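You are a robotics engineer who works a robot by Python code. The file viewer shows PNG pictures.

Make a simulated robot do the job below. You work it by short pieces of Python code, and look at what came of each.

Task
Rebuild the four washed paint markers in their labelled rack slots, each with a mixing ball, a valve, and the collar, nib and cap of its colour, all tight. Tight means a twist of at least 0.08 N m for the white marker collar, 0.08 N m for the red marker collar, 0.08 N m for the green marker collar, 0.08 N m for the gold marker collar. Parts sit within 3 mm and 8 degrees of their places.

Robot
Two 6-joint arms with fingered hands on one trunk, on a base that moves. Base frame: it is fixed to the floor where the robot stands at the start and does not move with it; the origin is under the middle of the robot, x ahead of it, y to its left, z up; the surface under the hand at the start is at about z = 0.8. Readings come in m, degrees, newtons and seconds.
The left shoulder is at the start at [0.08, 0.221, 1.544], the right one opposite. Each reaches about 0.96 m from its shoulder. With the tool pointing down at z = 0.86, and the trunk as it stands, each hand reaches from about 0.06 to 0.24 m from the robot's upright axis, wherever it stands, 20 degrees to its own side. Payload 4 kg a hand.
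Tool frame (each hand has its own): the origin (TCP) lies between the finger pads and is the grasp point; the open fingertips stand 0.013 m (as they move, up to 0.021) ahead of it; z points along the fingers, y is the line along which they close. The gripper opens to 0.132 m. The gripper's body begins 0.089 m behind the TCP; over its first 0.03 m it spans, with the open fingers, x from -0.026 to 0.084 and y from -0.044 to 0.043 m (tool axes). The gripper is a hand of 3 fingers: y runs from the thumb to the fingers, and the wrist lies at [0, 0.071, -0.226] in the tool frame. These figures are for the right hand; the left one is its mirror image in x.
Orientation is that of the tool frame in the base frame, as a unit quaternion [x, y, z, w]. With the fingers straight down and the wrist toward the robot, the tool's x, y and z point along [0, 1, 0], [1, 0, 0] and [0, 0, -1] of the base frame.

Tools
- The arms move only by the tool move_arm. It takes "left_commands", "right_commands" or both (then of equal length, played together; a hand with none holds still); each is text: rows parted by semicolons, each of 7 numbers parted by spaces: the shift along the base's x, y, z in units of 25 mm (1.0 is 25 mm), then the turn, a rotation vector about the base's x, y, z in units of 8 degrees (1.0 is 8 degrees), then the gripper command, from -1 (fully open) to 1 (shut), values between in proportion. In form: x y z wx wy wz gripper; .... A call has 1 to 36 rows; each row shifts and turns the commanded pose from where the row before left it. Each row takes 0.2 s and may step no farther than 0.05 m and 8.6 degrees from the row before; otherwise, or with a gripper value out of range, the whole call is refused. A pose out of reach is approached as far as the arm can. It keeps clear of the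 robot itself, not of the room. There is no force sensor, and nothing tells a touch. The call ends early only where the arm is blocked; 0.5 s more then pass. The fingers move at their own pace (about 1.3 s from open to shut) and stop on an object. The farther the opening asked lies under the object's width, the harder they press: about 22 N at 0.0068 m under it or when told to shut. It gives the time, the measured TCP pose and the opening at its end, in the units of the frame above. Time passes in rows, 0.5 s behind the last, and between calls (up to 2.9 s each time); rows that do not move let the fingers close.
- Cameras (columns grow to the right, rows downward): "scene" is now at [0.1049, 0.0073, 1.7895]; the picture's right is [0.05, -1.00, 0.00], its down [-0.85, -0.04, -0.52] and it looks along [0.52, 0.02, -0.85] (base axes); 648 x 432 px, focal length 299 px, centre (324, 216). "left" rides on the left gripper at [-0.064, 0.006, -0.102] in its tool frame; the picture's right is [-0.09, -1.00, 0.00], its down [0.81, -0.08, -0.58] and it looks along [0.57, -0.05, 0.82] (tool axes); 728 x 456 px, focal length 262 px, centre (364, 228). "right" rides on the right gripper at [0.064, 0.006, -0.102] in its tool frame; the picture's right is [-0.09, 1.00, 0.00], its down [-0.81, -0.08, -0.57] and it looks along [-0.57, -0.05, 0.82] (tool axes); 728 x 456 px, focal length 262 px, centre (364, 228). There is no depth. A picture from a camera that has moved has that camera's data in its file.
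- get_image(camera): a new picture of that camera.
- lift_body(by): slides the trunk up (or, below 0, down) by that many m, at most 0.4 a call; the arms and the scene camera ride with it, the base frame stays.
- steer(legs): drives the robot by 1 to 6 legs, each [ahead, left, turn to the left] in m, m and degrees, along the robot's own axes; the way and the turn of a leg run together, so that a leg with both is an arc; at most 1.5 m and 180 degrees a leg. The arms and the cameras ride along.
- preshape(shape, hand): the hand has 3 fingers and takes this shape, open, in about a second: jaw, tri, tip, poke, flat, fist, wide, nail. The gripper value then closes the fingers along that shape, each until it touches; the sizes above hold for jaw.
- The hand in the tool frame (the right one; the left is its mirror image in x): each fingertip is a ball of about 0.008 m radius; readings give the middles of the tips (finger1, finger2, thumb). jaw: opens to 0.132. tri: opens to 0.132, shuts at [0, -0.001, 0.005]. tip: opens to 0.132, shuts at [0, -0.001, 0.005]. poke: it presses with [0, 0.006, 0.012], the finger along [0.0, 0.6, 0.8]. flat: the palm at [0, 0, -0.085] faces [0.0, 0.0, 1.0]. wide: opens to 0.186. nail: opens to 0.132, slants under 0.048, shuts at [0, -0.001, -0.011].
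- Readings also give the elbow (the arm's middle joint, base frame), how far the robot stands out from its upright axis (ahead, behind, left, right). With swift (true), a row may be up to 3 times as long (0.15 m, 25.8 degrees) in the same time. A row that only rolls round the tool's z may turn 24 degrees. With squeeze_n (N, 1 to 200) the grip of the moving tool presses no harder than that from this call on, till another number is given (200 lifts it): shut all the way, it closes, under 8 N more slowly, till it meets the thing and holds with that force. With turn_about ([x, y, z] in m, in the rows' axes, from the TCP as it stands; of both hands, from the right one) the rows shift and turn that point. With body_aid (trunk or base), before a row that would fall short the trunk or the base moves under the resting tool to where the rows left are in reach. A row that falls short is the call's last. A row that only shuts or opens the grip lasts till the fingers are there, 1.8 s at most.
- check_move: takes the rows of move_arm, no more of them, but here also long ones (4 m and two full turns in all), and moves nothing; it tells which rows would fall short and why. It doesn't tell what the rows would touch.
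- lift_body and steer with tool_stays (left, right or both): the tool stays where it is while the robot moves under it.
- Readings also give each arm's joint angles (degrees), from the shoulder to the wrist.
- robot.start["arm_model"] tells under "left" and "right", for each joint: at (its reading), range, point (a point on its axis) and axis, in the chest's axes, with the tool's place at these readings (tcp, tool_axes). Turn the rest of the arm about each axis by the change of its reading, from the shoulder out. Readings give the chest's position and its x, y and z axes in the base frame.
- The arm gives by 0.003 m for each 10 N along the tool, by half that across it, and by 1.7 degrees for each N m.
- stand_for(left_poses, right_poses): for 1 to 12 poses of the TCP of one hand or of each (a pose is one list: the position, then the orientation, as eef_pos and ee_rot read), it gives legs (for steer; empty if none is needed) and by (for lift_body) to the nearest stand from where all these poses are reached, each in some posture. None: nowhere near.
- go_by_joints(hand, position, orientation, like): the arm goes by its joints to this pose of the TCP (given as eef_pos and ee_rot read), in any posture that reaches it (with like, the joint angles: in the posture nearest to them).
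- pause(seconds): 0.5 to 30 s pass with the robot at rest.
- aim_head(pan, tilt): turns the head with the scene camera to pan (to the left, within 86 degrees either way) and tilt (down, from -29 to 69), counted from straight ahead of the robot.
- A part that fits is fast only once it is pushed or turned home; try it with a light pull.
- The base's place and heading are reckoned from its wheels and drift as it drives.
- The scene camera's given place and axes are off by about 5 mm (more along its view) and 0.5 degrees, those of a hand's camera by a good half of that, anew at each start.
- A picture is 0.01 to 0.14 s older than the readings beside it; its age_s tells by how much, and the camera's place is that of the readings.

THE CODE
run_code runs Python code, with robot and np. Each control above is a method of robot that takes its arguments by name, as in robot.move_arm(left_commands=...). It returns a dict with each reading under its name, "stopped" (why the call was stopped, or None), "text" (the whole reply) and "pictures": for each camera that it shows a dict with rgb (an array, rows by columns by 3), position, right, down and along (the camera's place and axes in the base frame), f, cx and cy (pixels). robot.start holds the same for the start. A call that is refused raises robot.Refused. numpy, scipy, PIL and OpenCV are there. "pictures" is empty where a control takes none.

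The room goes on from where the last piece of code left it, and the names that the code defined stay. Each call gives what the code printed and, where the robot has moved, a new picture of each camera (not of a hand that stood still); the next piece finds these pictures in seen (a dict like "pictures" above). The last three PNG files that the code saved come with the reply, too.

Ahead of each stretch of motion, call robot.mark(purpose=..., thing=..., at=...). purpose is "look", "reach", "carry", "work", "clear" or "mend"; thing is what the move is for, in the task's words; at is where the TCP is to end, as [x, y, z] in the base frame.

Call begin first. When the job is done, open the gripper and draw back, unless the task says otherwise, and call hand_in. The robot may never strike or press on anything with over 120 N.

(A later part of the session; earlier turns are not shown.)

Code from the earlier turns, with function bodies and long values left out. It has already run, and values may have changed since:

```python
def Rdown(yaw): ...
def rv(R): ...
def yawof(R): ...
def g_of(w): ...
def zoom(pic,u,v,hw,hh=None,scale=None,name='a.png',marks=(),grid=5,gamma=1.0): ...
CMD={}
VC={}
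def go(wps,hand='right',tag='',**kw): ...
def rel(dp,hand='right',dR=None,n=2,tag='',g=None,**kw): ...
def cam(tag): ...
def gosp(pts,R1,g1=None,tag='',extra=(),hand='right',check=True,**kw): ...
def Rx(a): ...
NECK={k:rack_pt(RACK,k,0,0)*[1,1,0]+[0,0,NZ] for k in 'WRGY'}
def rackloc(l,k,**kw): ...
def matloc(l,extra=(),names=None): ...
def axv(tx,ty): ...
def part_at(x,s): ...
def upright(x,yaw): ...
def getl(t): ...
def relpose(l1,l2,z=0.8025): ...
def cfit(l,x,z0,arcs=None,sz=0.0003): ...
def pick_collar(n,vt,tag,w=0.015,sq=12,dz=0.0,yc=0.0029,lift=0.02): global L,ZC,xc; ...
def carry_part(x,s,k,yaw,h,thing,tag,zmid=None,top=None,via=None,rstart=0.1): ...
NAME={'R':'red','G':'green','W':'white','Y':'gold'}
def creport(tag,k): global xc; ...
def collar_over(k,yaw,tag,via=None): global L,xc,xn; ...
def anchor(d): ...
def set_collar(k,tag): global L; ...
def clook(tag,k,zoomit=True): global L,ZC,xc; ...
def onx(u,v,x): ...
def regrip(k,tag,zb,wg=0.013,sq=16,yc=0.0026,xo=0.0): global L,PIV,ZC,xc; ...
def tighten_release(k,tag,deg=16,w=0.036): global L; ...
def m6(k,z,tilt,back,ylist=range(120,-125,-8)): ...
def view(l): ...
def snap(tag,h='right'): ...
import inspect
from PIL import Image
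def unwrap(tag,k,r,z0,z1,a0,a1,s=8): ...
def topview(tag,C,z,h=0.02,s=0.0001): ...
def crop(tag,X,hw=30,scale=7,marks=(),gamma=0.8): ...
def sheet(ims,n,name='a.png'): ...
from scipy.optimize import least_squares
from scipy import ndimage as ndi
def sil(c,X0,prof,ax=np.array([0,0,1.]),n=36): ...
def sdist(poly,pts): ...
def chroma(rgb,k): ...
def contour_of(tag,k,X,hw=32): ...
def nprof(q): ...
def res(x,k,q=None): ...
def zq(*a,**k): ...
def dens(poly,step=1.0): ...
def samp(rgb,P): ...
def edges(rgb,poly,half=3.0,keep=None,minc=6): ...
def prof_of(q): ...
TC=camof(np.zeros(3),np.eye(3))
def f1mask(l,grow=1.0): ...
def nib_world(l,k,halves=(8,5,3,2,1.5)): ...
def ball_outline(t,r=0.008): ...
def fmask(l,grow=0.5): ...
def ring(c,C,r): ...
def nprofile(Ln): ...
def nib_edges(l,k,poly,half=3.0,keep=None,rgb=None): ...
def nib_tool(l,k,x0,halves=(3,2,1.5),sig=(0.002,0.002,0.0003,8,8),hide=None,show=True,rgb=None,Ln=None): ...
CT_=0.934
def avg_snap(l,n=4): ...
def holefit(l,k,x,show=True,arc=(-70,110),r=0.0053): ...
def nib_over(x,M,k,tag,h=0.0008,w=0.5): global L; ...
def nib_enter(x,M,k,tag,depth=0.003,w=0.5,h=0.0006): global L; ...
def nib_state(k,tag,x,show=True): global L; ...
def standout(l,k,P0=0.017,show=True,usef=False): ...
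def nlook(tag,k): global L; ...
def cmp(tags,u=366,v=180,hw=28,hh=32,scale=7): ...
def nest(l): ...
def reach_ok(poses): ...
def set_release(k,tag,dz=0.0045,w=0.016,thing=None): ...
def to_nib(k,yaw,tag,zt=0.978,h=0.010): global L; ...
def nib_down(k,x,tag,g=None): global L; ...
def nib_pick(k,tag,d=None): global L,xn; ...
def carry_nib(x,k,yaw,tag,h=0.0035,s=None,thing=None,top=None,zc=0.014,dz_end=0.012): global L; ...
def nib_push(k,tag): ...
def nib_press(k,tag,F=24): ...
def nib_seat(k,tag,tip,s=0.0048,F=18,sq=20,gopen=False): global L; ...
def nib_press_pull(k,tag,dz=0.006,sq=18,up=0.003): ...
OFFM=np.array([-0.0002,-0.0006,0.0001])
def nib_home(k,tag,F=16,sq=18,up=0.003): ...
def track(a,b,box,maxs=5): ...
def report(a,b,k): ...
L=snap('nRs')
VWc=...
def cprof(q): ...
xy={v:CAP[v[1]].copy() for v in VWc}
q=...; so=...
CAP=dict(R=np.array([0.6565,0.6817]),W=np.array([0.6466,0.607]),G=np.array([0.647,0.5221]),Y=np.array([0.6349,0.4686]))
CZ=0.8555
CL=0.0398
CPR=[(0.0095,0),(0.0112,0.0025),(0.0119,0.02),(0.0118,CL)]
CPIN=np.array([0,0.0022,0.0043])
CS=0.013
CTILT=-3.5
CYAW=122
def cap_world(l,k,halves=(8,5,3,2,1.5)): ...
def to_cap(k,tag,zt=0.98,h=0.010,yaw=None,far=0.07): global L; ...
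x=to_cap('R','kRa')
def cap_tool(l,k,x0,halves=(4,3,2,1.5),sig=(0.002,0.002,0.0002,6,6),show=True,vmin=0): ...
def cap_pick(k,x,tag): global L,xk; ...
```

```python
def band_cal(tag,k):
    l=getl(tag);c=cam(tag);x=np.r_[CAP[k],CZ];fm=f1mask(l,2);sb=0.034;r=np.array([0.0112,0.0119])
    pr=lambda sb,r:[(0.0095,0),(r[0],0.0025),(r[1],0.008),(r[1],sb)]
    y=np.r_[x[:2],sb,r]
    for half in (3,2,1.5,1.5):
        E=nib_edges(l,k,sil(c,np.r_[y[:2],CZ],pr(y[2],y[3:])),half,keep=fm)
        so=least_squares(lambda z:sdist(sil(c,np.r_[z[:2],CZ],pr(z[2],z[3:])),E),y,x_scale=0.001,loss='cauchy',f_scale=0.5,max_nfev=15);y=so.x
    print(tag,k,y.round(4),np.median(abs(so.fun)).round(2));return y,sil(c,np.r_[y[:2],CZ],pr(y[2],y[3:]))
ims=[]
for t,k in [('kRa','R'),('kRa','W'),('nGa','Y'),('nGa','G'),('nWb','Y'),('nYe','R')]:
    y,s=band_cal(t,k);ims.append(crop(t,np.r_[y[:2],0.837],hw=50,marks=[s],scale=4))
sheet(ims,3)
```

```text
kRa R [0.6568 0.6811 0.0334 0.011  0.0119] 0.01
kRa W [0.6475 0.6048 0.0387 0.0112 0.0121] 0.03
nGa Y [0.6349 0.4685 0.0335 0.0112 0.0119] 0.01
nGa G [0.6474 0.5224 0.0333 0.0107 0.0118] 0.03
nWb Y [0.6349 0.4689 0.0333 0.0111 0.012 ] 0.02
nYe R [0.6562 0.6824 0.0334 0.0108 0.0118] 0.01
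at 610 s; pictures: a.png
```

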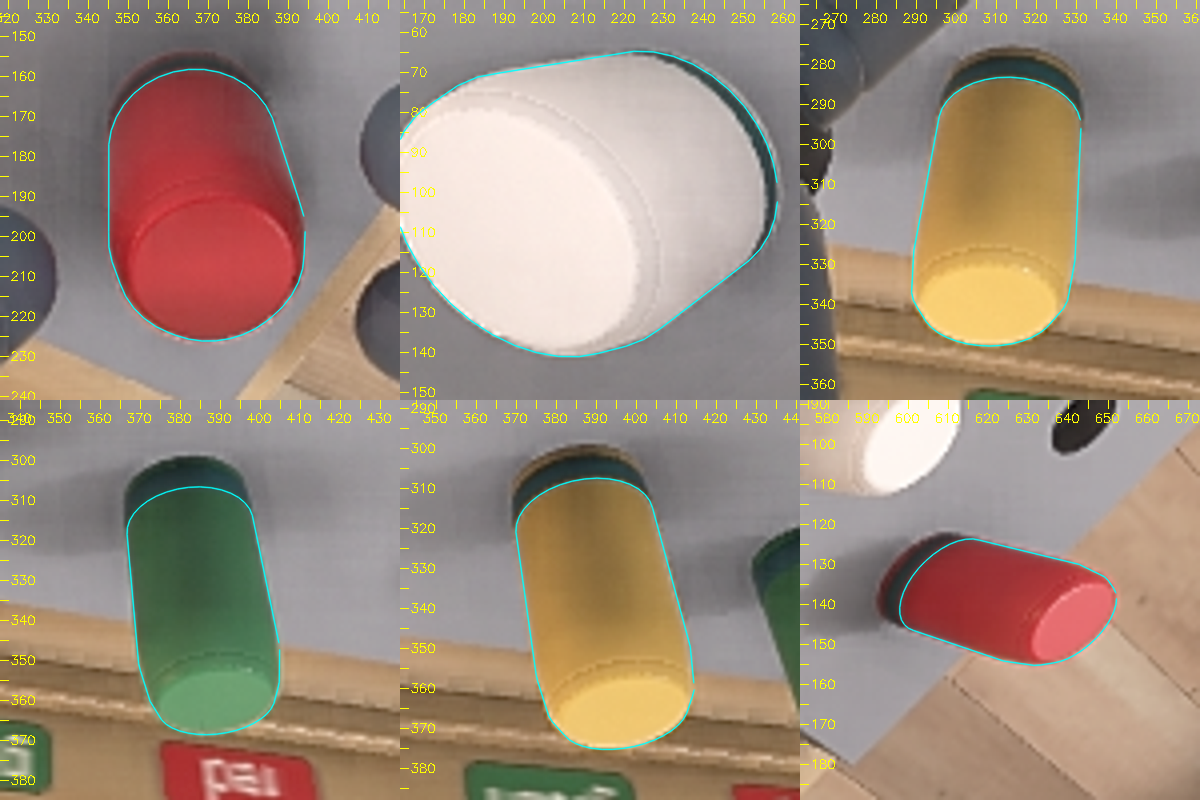

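```python
CPR=[(0.0095,0),(0.011,0.0025),(0.0119,0.008),(0.0119,0.0334)]
_ne=nib_edges
def cap_edges(l,k,poly,half,keep=None):
    if k!='W': return _ne(l,k,poly,half,keep)
    Q,N=dens(poly)
    if keep is not None: m=keep(Q);Q,N=Q[m],N[m]
    d=np.arange(-half-1,half+1.01,0.25);V=samp(l['pic']['rgb'],Q[:,None]+N[:,None]*d[None,:,None]);F=0.3*V[...,1]+0.7*V[...,2]
    g=F[:,:-4]-F[:,4:];dd=d[2:-2];g=ndi.gaussian_filter1d(g,1.0,axis=0);i=np.argmax(g*np.exp(-0.5*(dd/(1.2*half))**2),1);ok=(g[np.arange(len(i)),i]>5)&(i>0)&(i<len(dd)-1)
    return (Q+N*dd[i][:,None])[ok]
exec(inspect.getsource(cap_tool).replace('nib_edges','cap_edges'));exec(inspect.getsource(cap_world).replace('nib_edges','cap_edges'))
xw,_=cap_world(getl('kRa'),'W');CAP['W']=xw[:2].copy()
xk=cap_tool(L,'R',[0,0.004,-0.0093,0,-5])
p0,R0=CMD['right']
for k in 'RWGY':
    Rt=upright(xk,CYAW);T=np.r_[NECK[k][:2],0.9205]-Rt@part_at(xk,CL);print(k,T.round(3),reach_ok([(T+[-0.06,0,0.05],Rt),(T+[0,0,0.052],Rt),(T-[0,0,0.008],Rt)]))
```

```text
cap W [0.6468 0.6055 0.8571] n 266 med 0.01
cap top [ 0.1  4.5 -9.3] tilt [-0.  -6.3] bottom [ 0.1  0.2 30.2] n 149 med 0.04
zoom origin 320 141 scale 8
R [0.766 0.562 0.951] every row is in reach
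W [0.771 0.632 0.951] every row is in reach
G [0.761 0.492 0.951] every row is in reach
Y [0.755 0.423 0.951] every row is in reach
at 610 s; pictures: scene, a.png
```

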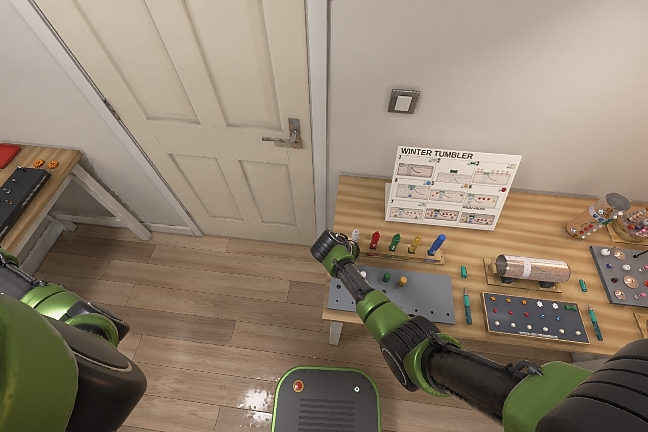

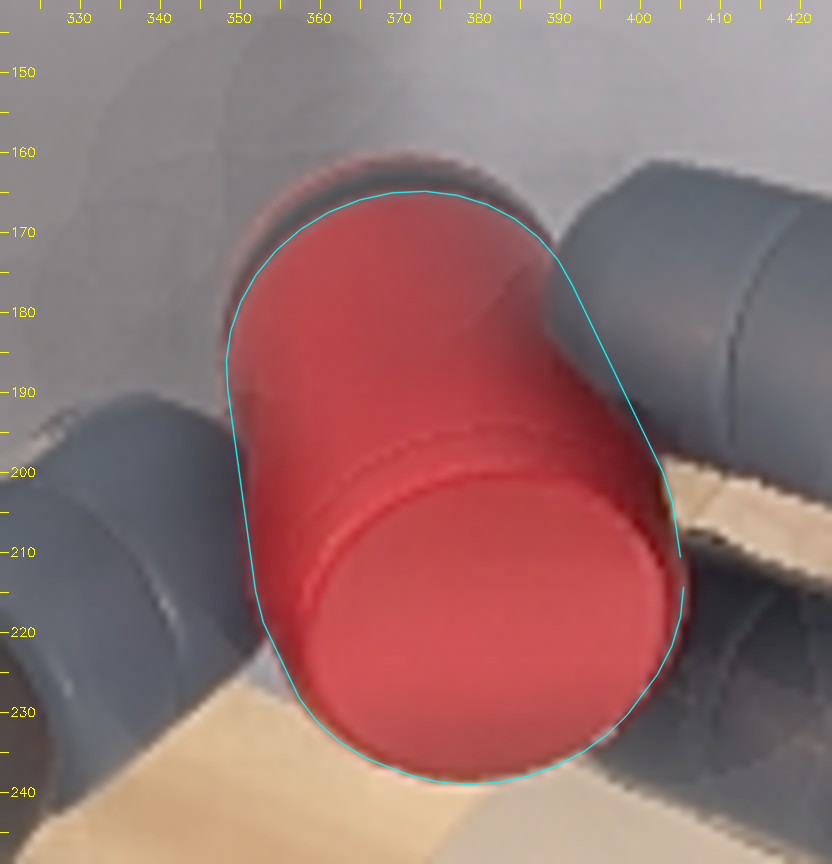

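```python
def carry_cap(x,k,tag,h=0.003,zc=0.034,yaw=None):
    global L,xk
    Rt=upright(x,yaw or CYAW);M=np.r_[NECK[k][:2],CT_];T=M+[0,0,h]-Rt@part_at(x,CL)-OFFM;p,R=CMD['right']
    robot.mark(purpose='carry',thing=NAME[k]+' cap',at=(T-[0,0,h+0.0135]).round(3).tolist())
    u=(T-p);u[2]=0;D=np.linalg.norm(u);u/=D
    a=p+u*0.012+[0,0,0.05];b=T-u*0.055+[0,0,zc]
    gosp([a,b,T+[0,0,zc],T],Rt,tag=tag,step=0.019,rstart=0.05,rend=0.7,rad=0.02,wv=5.5)
    L=snap(tag);p,R=rackloc(L,k);print('true-cmd',((p-CMD['right'][0])*1000).round(1),(L['tips']*1000).round(1).tolist());avg_snap(L,3)
    cap_state(k)
def cap_state(k,show=True):
    global xk
    xk=cap_tool(L,k,xk,halves=(2,1.5),sig=(0.0005,0.001,0.0001,1,1),show=False);p,R=VC[L['tag']];b=p+R@part_at(xk,CL);c=cam(L['tag'])
    print('cap bottom z',b[2].round(4),'off',((b-NECK[k])[:2]*1000).round(1),'axis',(R@axv(*xk[3:])).round(3))
    if show: zoom(L['pic'],368,180,56,66,scale=7,marks=[sil(TC,xk[:3],CPR,ax=-axv(*xk[3:])),ring(c,np.r_[NECK[k][:2],0.9205],0.0124)],gamma=0.7)
carry_cap(xk,'R','kRe')
```

```text
kRe: rows 14 stop None p [0.7651 0.5622 0.965 ] yaw 122.0 tilt 6.1 read-cmd [-0.9 -0.6 -1.9] [-0.1 -0.2 -0. ] w 0.0188 q [ -13.    19.1   70.1  -32.5  -78.8 -105.4] chest [0.1755, 0.7106, 1.584]
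kRe loc n 20 of 24 rms px 0.4 corr mm [ 0.5 -0.   0.4] [-0.01 -0.04  0.02]
true-cmd [-1.3  0.1 -0.7] [[12.0, 16.2, 3.6], [-11.7, 15.2, 3.9], [-0.4, -15.1, 2.7]]
cap top [-0.1  3.6 -9.3] tilt [ 0.7 -4.6] bottom [ 0.4  0.4 30.3] n 144 med 0.22
cap bottom z 0.9361 off [-1.3  0.7] axis [-0.021  0.015 -1.   ]
zoom origin 312 114 scale 7
at 613 s; pictures: scene, right, a.png
```

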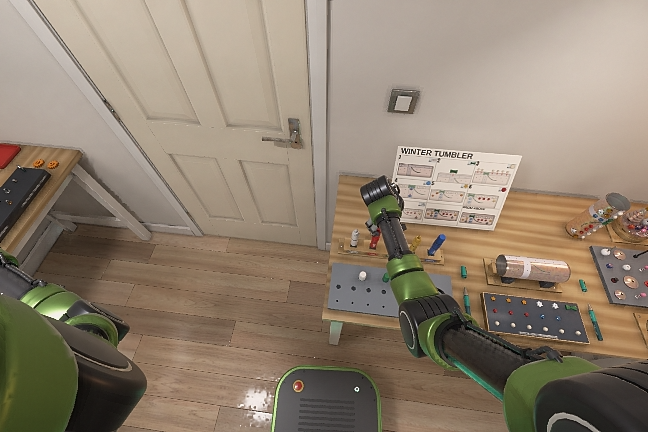

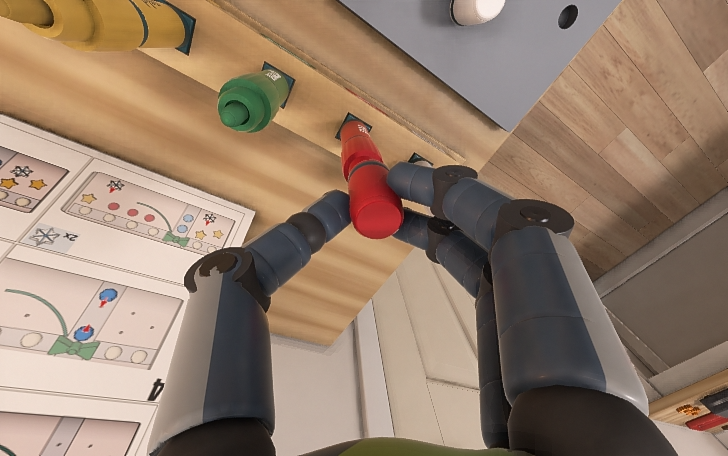

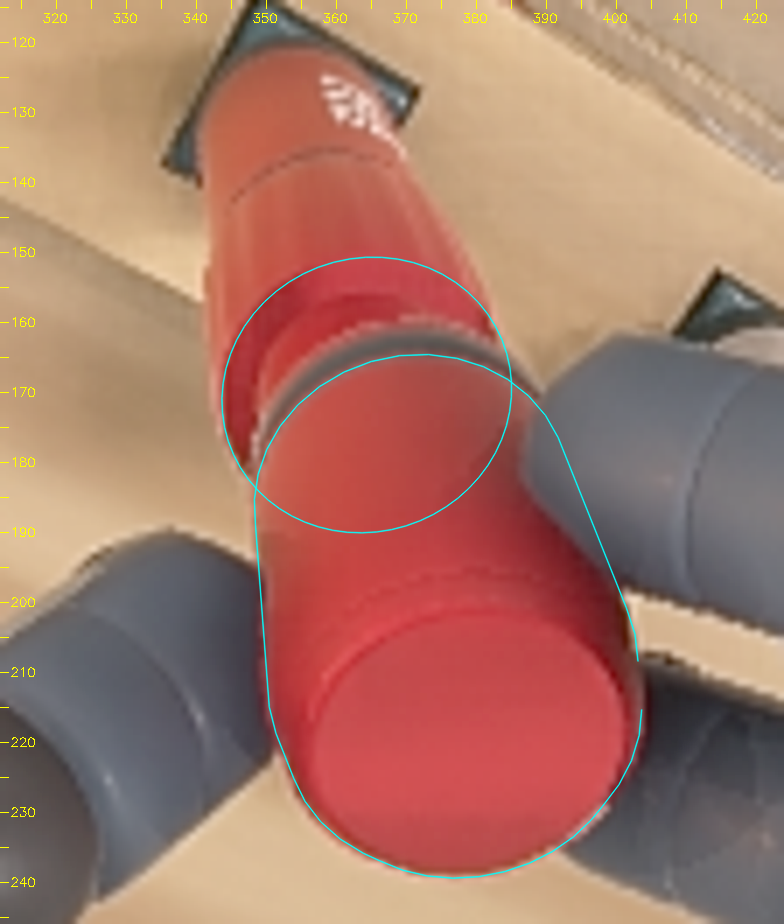

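```python
def cap_enter(k,tag,zb=0.926):
    global L
    pv,Rv=VC[L['tag']];pc,Rc=CMD['right'];Rt=upright(xk,yawof(Rv));dR=Rt@Rv.T
    T=np.r_[NECK[k][:2],0.9352]-Rt@part_at(xk,CL);d=T-pv+0.5*(pv-pc-OFFM);print('shift',(d*1000).round(1),np.degrees(rv(dR)).round(1))
    go([dict(p=pc+d,R=dR@Rc,n=1),dict(n=1),dict(p=pc+d-[0,0,0.9352-zb],n=3)],tag=tag);nlook(tag,k);cap_state(k)
cap_enter('R','kRg')
```

```text
shift [ 0.1  0.1 -1.2] [-0.9 -1.2 -0. ]
kRg: rows 5 stop None p [0.7661 0.5624 0.9562] yaw 122.0 tilt 5.0 read-cmd [-0.  -0.5 -0.3] [ 0.1 -0.1 -0. ] w 0.0188 q [ -13.5   18.9   68.6  -33.8  -76.8 -103.4] chest [0.1756, 0.7106, 1.584]
kRg loc n 20 of 24 rms px 0.1 corr mm [ 0.4  0.1 -0. ] [ 0.01 -0.03  0.02]
z 0.9567 true-cmd [-0.6  0.5  0.2] [[12.0, 16.2, 3.6], [-11.7, 15.2, 3.9], [-0.4, -15.1, 2.7]]
cap top [-0.1  3.6 -9.3] tilt [ 0.9 -4.7] bottom [ 0.5  0.4 30.3] n 144 med 0.23
cap bottom z 0.9265 off [0.1 0.8] axis [-0.004  0.002 -1.   ]
zoom origin 312 114 scale 7
at 615 s; pictures: scene, right, a.png
```

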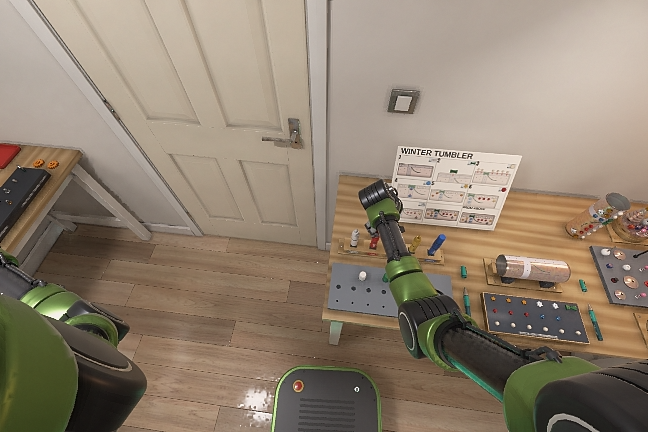

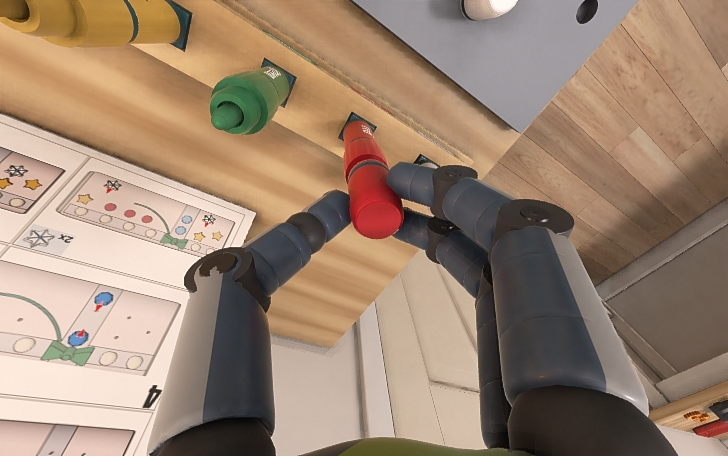

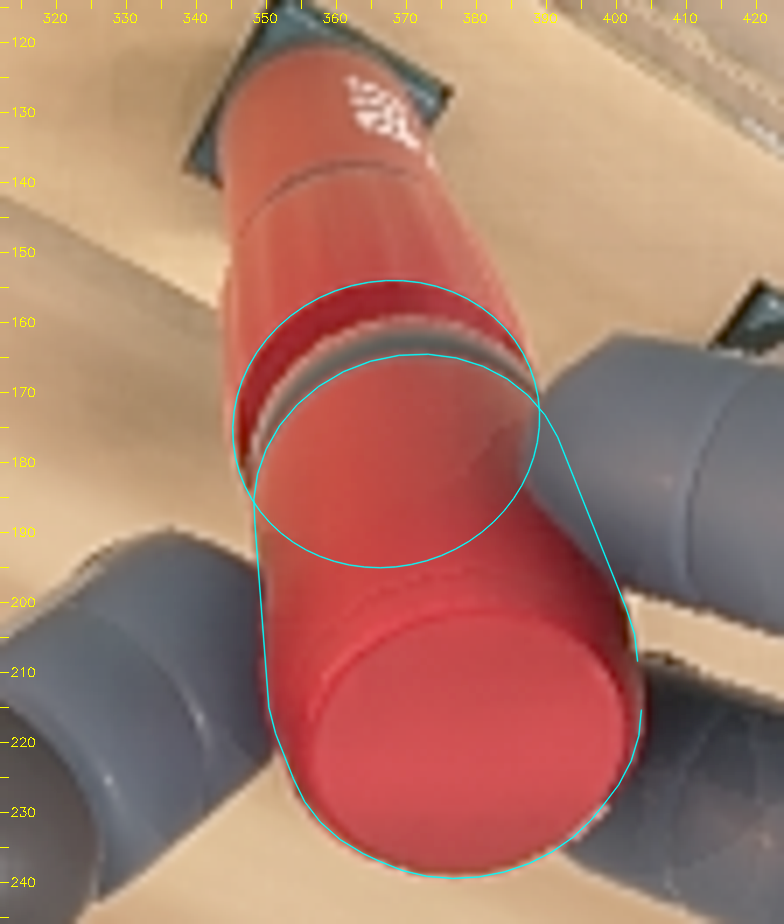

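```python
def cap_press(k,tag,F=20,sq=24):
    pv,Rv=VC[L['tag']];pc,Rc=CMD['right'];b=pv+Rv@part_at(xk,CL);off=pv-pc
    d=np.r_[0.5*(NECK[k][:2]-b[:2]),0.9205-b[2]+0.5*(off[2]-OFFM[2])];print('push',(d*1000).round(1))
    robot.mark(purpose='work',thing=NAME[k]+' cap',at=(pv+d).round(3).tolist())
    go([dict(p=pc+d+[0,0,0.001],n=2),dict(p=pc+d-[0,0,0.0008+F*0.0003],n=3)],tag=tag,squeeze_n=sq);nlook(tag,k);cap_state(k)
cap_press('R','kRq')
```

```text
push [-0.  -0.4 -6. ]
kRq: rows 5 stop None p [0.7676 0.5614 0.9491] yaw 122.1 tilt 4.7 read-cmd [ 1.5 -1.1  5.3] [-0.1 -0.4  0.1] w 0.018 q [ -13.4   19.5   66.2  -34.   -75.  -102.3] chest [0.173, 0.7108, 1.5843]
kRq loc n 20 of 24 rms px 0.14 corr mm [ 0.4  0.9 -0. ] [ 0.05 -0.03  0.01]
z 0.9485 true-cmd [1.1 0.5 4.7] [[12.0, 16.2, 3.6], [-11.6, 14.6, 4.4], [-0.4, -15.1, 2.7]]
cap top [  0.    3.7 -11. ] tilt [ 1.9 -4.7] bottom [ 1.3  0.4 28.6] n 147 med 0.13
cap bottom z 0.92 off [ 1.1 -0.1] axis [-0.013 -0.007 -1.   ]
zoom origin 312 114 scale 7
at 616 s; pictures: scene, right, a.png
```

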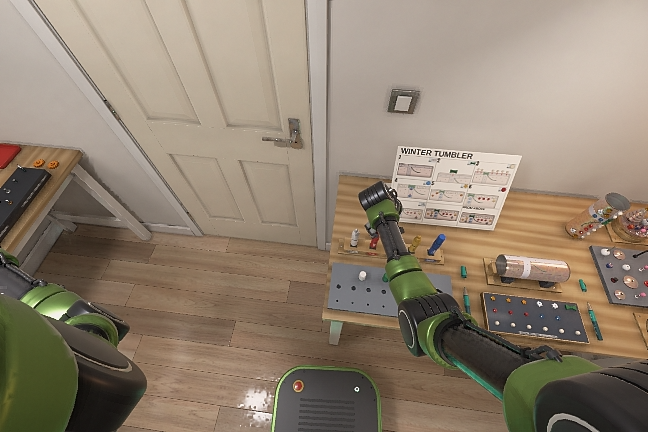

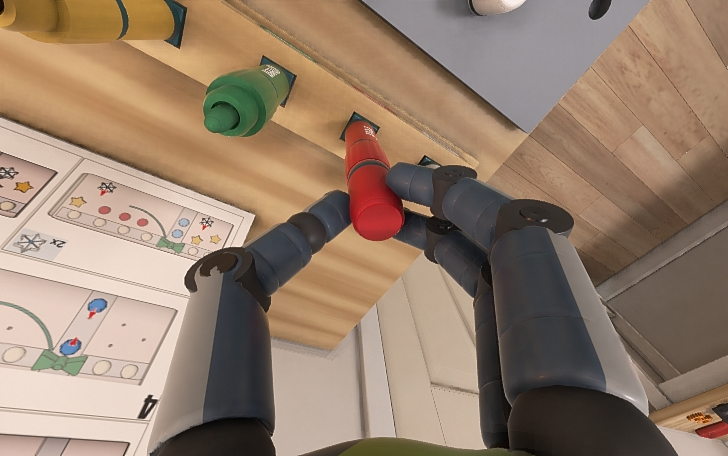

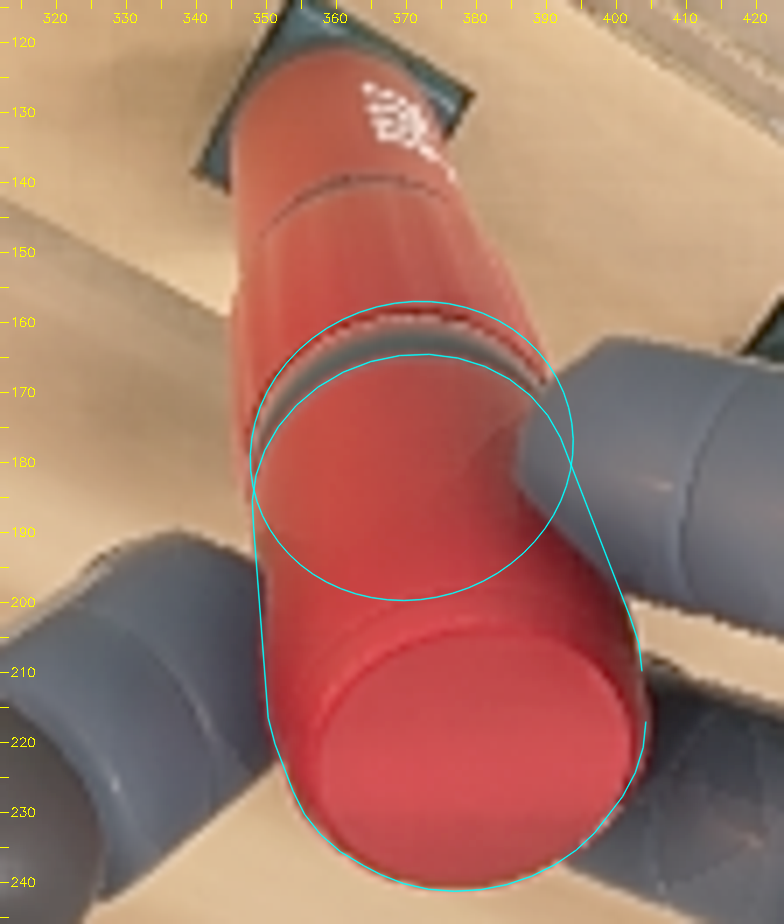

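```python
def cap_pull(k,tag,up=0.007):
    p,R=VC[L['tag']];t0=L['tag'];pc,Rc=CMD['right']
    go([dict(p=np.r_[pc[:2],p[2]+up],n=3)],tag=tag);nlook(tag,k);cap_state(k,False);print('up',round((VC[tag][0][2]-p[2])*1000,1))
    print('band',track(t0,tag,(352,134,378,146)),'rim',track(t0,tag,(354,154,384,172)))
    cmp([t0,tag],u=368,v=165,hw=36,hh=50,scale=8)
cap_pull('R','kRr')
```

```text
kRr: rows 3 stop None p [0.7657 0.5625 0.9545] yaw 122.0 tilt 5.0 read-cmd [-0.4  0.  -1. ] [ 0.1 -0.1 -0.1] w 0.0179 q [ -13.4   18.9   68.2  -33.8  -76.4 -103.3] chest [0.1748, 0.7101, 1.5834]
kRr loc n 20 of 24 rms px 0.29 corr mm [0.5 0.  0.2] [ 0.   -0.03 -0.  ]
z 0.9549 true-cmd [-0.4  0.  -0.5] [[12.0, 16.2, 3.6], [-11.6, 14.6, 4.4], [-0.4, -15.1, 2.7]]
cap top [  1.2   3.6 -11. ] tilt [-0.1 -4.6] bottom [ 1.2  0.3 28.6] n 146 med 0.09
cap bottom z 0.9264 off [-0.3 -0.6] axis [ 0.011  0.011 -1.   ]
up 6.5
band (array([-0.3125,  0.9375]), 0.96) rim (array([-0.375, -0.25 ]), 0.98)
at 617 s; pictures: scene, right, a.png
```

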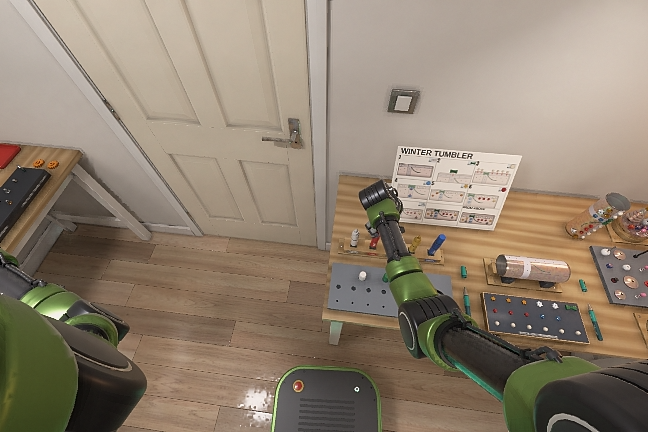

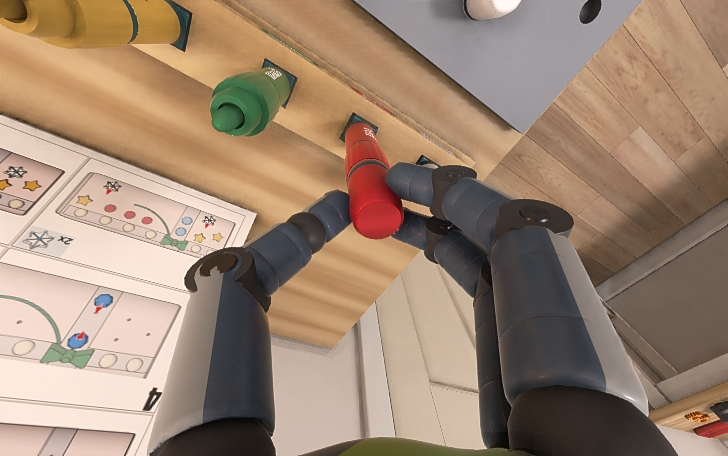

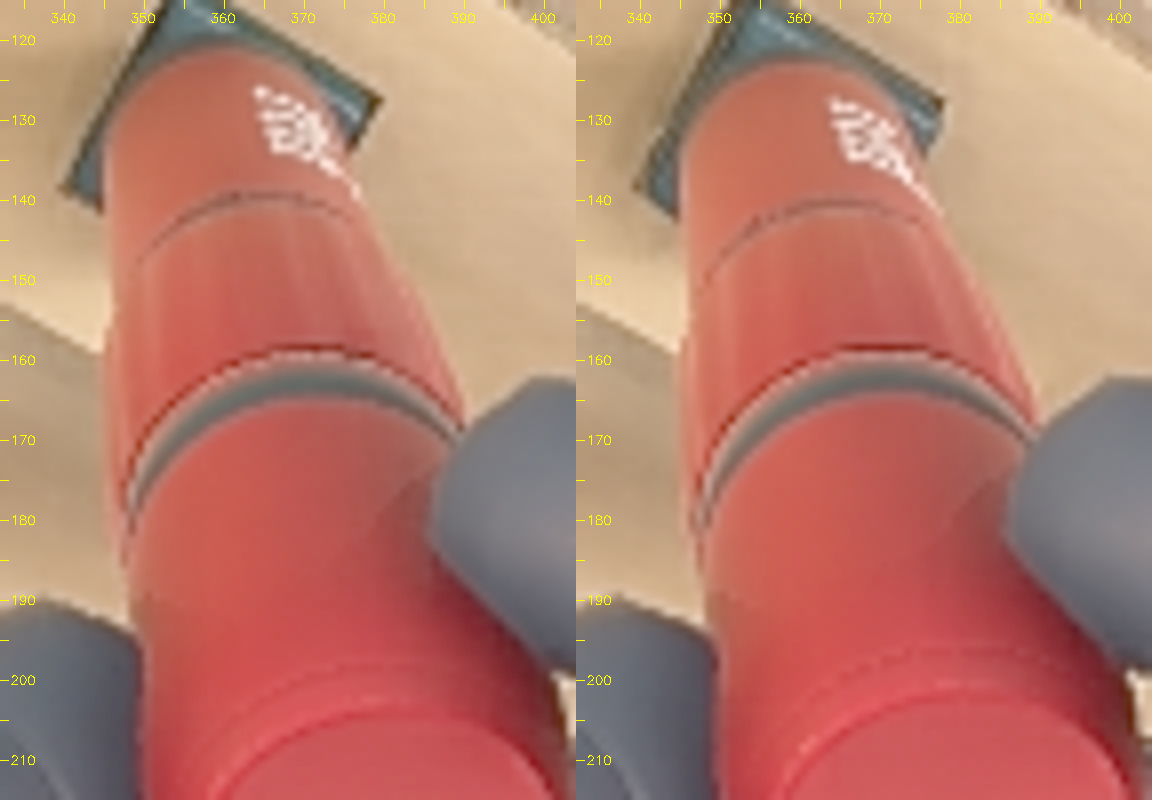

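```python
CTILT=-4.5;CPIN=np.array([0,0.0026,0.0043])
set_release('R','kRs',dz=0.0072,w=0.033,thing='red cap');L=snap('kRs');rackloc(L,'R')
x=to_cap('W','kWa',zt=0.988,far=0.06)
```

```text
kRs: rows 3 stop None p [0.7658 0.5622 0.9492] yaw 122.0 tilt 5.0 read-cmd [-0.3 -0.3  0.9] [ 0.1 -0.1 -0.1] w 0.0349 q [ -13.5   19.1   67.   -33.9  -75.6 -102.6] chest [0.1749, 0.7101, 1.5835]
kRs loc n 20 of 24 rms px 0.32 corr mm [-0.1  0.5  0.2] [0.02 0.01 0.01]
kWa: rows 10 stop None p [0.6481 0.6034 0.8564] yaw 121.8 tilt 4.5 read-cmd [-0.6 -0.2 -0.2] [ 0.1 -0.1 -0.2] w 0.034 q [-23.5   6.6  68.  -36.9 -72.5 -87.6] chest [0.1746, 0.7101, 1.5835]
['h1', 'h2', 'w2', 'w3']
kWa loc 4 rms px 0.13 corr [0.1 0.  0.1] [ 0.04  0.   -0.04] true-cmd [-1.3  0.3 -0. ]
cap W [0.6471 0.6054 0.8555] n 188 med 0.24
true-cmd [-1.3  0.3 -0. ] [[11.5, 24.6, 6.2], [-11.9, 26.2, 5.7], [0.7, -25.1, 4.8]] top in tool [-0.5  1.3  1.1]
zoom origin 312 139 scale 8
at 621 s; pictures: scene, right, a.png
```

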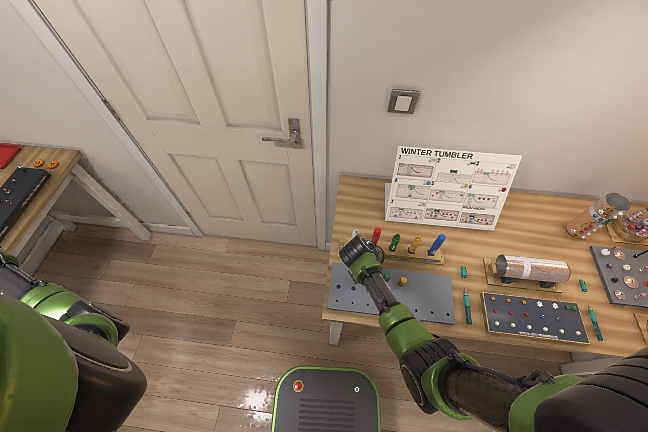

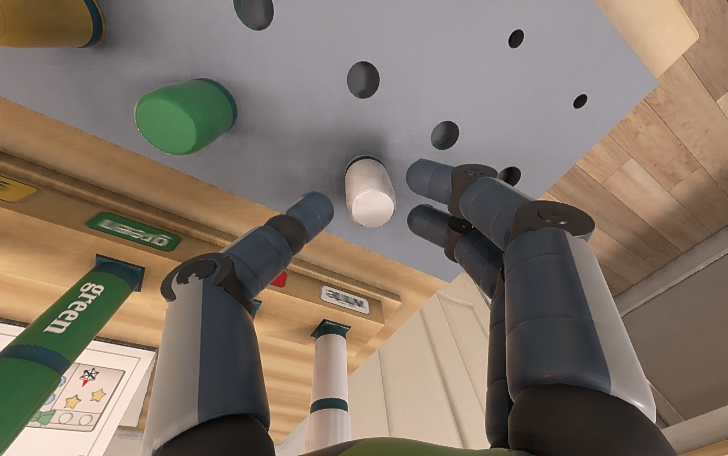

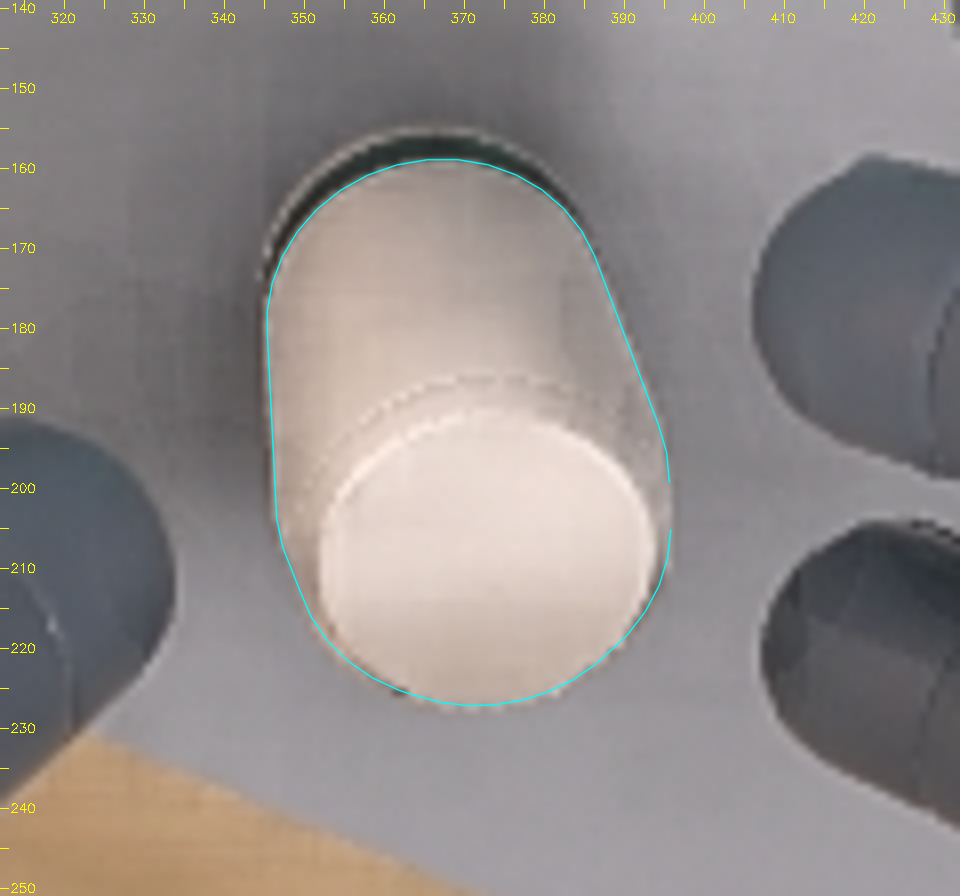

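```python
cap_pick('W',x,'kW')
```

```text
shift [  0.9  -0.6 -10. ]
kWc: rows 5 stop None p [0.65   0.6034 0.847 ] yaw 121.9 tilt 4.6 read-cmd [0.5 0.4 0.4] [ 0.2 -0.  -0.1] w 0.0185 q [-23.4   7.5  65.1 -37.3 -70.8 -86.4] chest [0.1744, 0.7102, 1.5835]
['h1', 'h2', 'w1', 'w2', 'w3']
kWc loc 5 rms px 0.12 corr [-0.3 -0.  -0.5] [ 0.01 -0.02  0.01] true-cmd [-1.2  0.8 -0.1]
top in tool [ 0.2  2.7 -8.8] [[11.5, 16.5, 5.2], [-11.7, 15.8, 4.9], [0.3, -15.0, 3.0]]
kWd: rows 3 stop None p [0.6502 0.6026 0.8674] yaw 121.9 tilt 4.5 read-cmd [ 0.7 -0.4  0.8] [ 0.1 -0.1 -0.1] w 0.0185 q [-23.2   6.   70.5 -36.5 -73.9 -89. ] chest [0.1744, 0.7102, 1.5835]
['h1', 'h2', 'w1', 'w2', 'w3']
kWd loc 5 rms px 0.15 corr [-0.5 -0.2 -0.6] [ 0.   -0.01 -0.03] true-cmd [-1.  -0.6  0.2]
[[11.5, 16.5, 5.2], [-11.7, 15.8, 4.9], [0.3, -15.0, 3.0]]
cap top [-0.3  4.1 -8.8] tilt [ 0.2 -6.8] bottom [-0.2 -0.6 30.7] n 131 med 0.24
zoom origin 320 141 scale 8
at 625 s; pictures: scene, right, a.png
```

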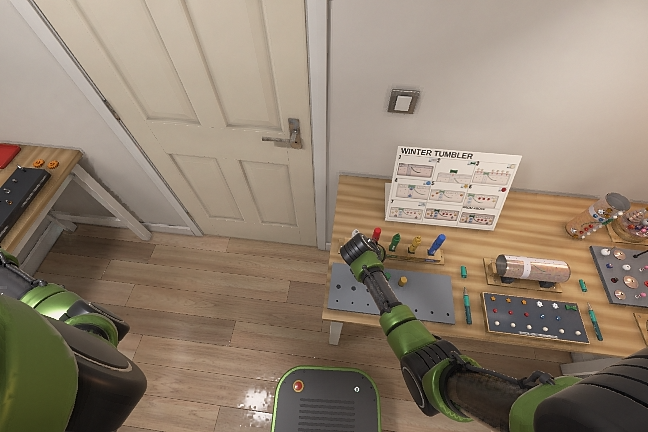

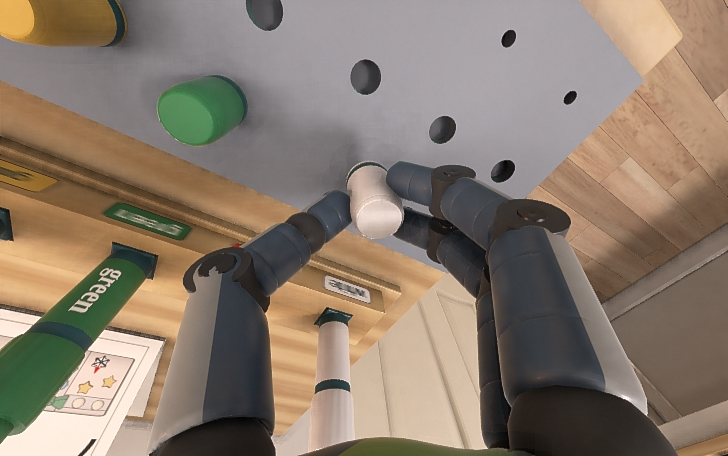

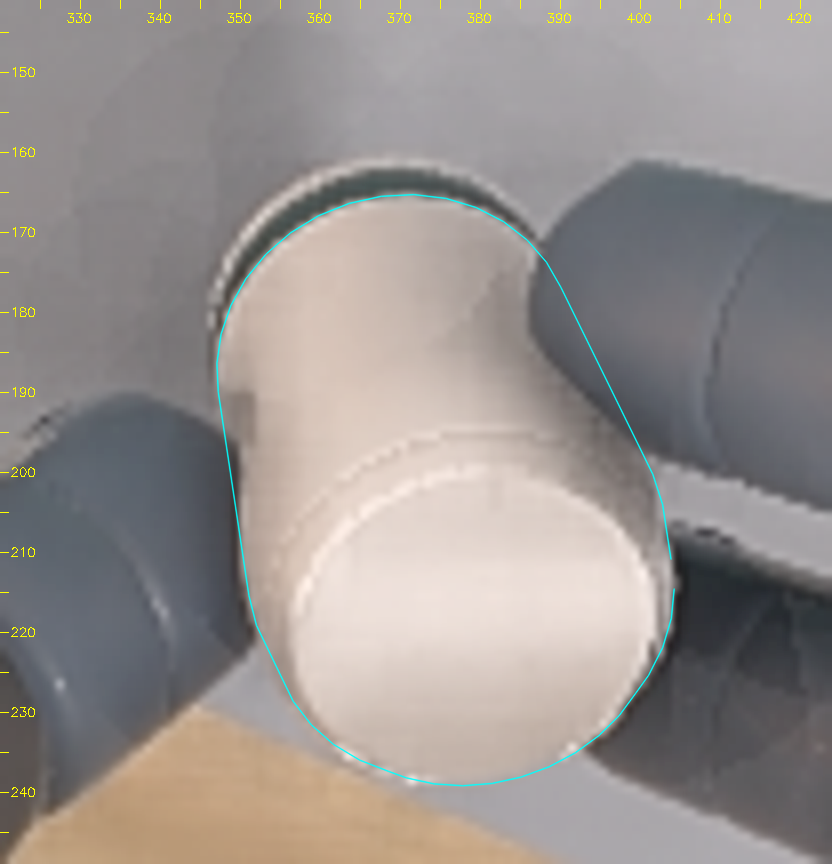

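```python
OFFM=np.array([-0.0006,-0.0001,-0.0002]);carry_cap(xk,'W','kWe')
```

```text
kWe: rows 13 stop None p [0.7721 0.6314 0.9675] yaw 122.1 tilt 6.5 read-cmd [ 1.3 -0.3 -0.3] [-0.3 -0.   0.1] w 0.0177 q [-20.   23.9  63.2 -33.  -80.8 -98.4] chest [0.1751, 0.7103, 1.5835]
kWe loc n 20 of 24 rms px 0.6 corr mm [ 0.  -0.7 -0. ] [-0.05 -0.    0.04]
true-cmd [ 0.2 -0.  -0.1] [[12.0, 15.0, 5.4], [-11.4, 14.1, 3.9], [-0.2, -16.9, 3.3]]
cap top [-0.2  3.5 -8.8] tilt [ 0.1 -5.8] bottom [-0.1 -0.5 30.8] n 146 med 0.2
cap bottom z 0.9371 off [ 0.8 -0. ] axis [-0.005  0.011 -1.   ]
zoom origin 312 114 scale 7
at 628 s; pictures: scene, right, a.png
```

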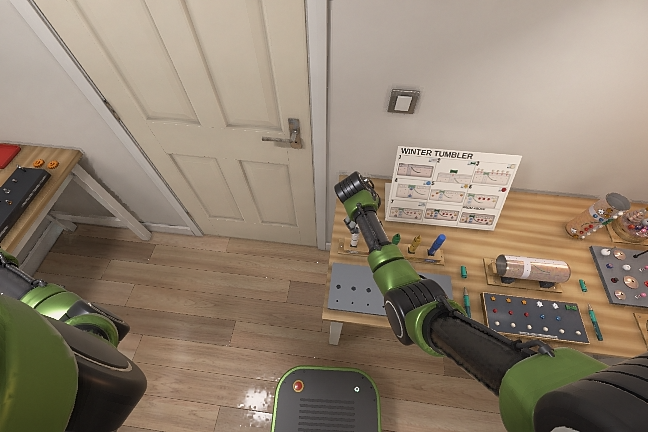

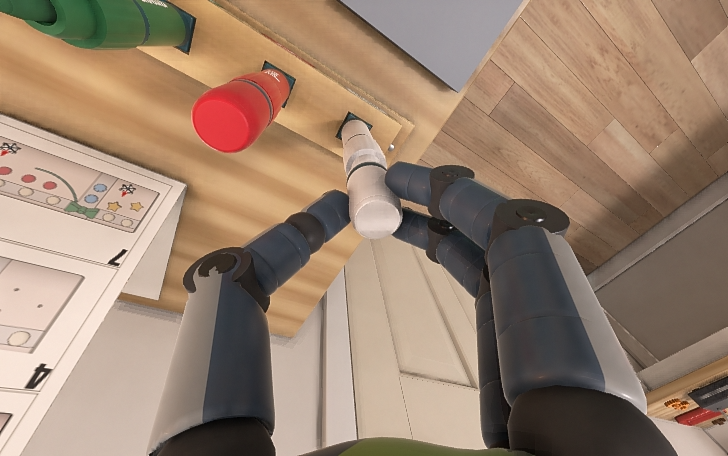

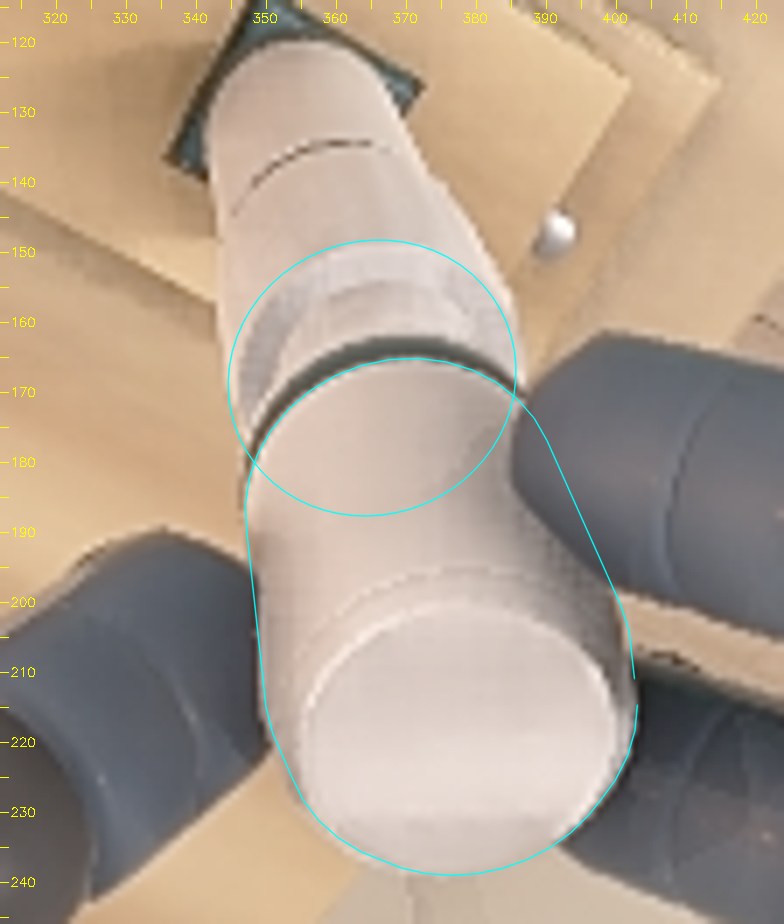

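```python
cap_enter('W','kWg')
```

```text
shift [-0.5  0.4 -1.7] [-0.6 -0.3  0. ]
kWg: rows 5 stop None p [0.7716 0.6327 0.958 ] yaw 122.1 tilt 5.8 read-cmd [1.4 0.6 1.2] [-0.3 -0.1  0.1] w 0.0177 q [-20.4  24.1  61.1 -33.9 -79.2 -96.7] chest [0.1751, 0.7104, 1.5835]
kWg loc n 19 of 24 rms px 0.48 corr mm [ 0.1 -0.1 -0.1] [-0.01 -0.01  0.02]
z 0.9578 true-cmd [0.6 0.6 1. ] [[12.0, 15.0, 5.4], [-11.4, 14.1, 3.9], [-0.2, -16.9, 3.3]]
cap top [-0.2  3.5 -8.8] tilt [ 0.1 -5.7] bottom [-0.1 -0.5 30.8] n 145 med 0.11
cap bottom z 0.9271 off [0.8 0.7] axis [ 0.002  0.003 -1.   ]
zoom origin 312 114 scale 7
at 629 s; pictures: scene, right, a.png
```

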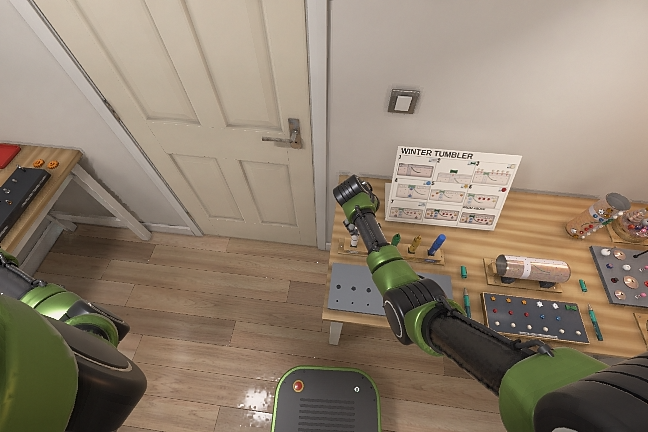

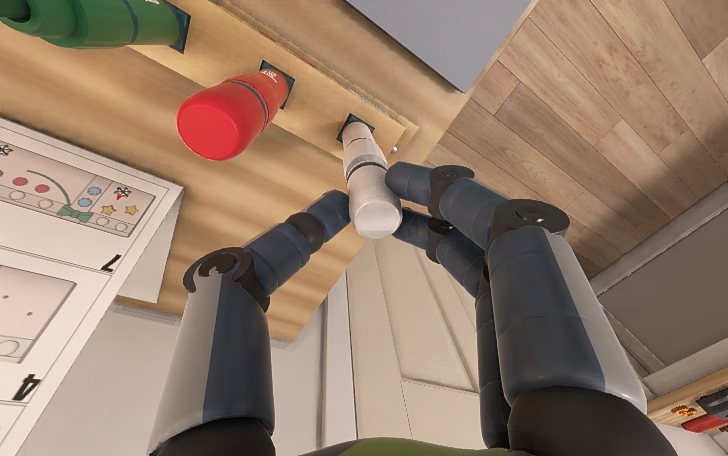

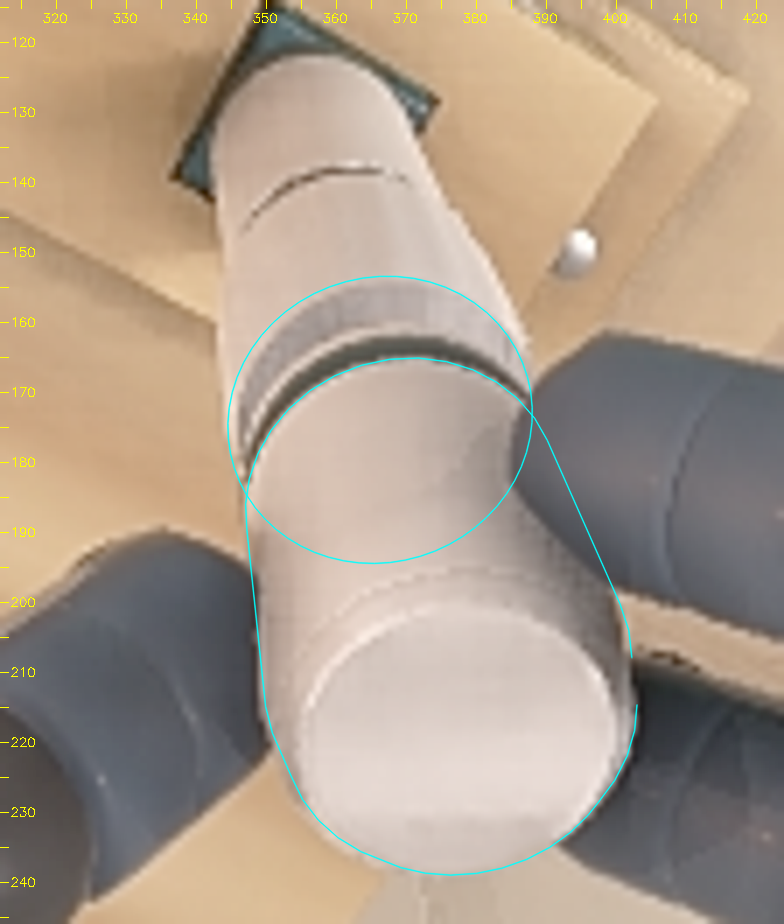

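```python
cap_press('W','kWq',F=22);Image.open('a.png').save('b.png');cap_pull('W','kWr')
```

```text
push [-0.4 -0.4 -6. ]
kWq: rows 5 stop None p [0.7715 0.6327 0.9483] yaw 122.0 tilt 5.8 read-cmd [1.7 0.9 4.9] [-0.1 -0.4 -0.1] w 0.0177 q [-20.3  24.5  58.8 -34.2 -77.4 -95.6] chest [0.1729, 0.7118, 1.5842]
kWq loc n 17 of 24 rms px 0.4 corr mm [ 0.2 -0.2 -0. ] [-0.02 -0.01  0.02]
z 0.9487 true-cmd [1.3 0.5 5.3] [[12.3, 15.3, 4.1], [-11.4, 14.1, 3.9], [0.5, -15.3, 2.6]]
cap top [-1.4  4.2 -8.8] tilt [ 2.  -6.6] bottom [ 0.  -0.4 30.7] n 139 med 0.23
cap bottom z 0.9181 off [1.1 0.3] axis [-0.014 -0.027 -1.   ]
zoom origin 312 114 scale 7
kWr: rows 3 stop None p [0.7705 0.6311 0.9544] yaw 122.0 tilt 5.8 read-cmd [ 0.7 -0.7 -1.3] [-0.2 -0.4 -0. ] w 0.0176 q [-20.4  23.9  60.9 -34.  -78.8 -96.4] chest [0.1751, 0.7102, 1.584]
kWr loc n 20 of 24 rms px 0.1 corr mm [0.  0.6 0.1] [ 0.04 -0.    0.  ]
z 0.9546 true-cmd [-0.3  0.3 -1. ] [[12.3, 15.3, 4.1], [-11.4, 14.1, 3.9], [0.1, -15.7, 2.9]]
cap top [-1.4  3.8 -7.6] tilt [ 1.9 -6.6] bottom [-0.1 -0.8 31.9] n 137 med 0.13
cap bottom z 0.9228 off [-0.3 -0.1] axis [-0.014 -0.027 -1.   ]
up 6.0
band (array([-0.9375,  0.6875]), 0.98) rim (array([-1.   , -0.375]), 0.98)
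at 631 s; pictures: scene, right, b.png, a.png
```

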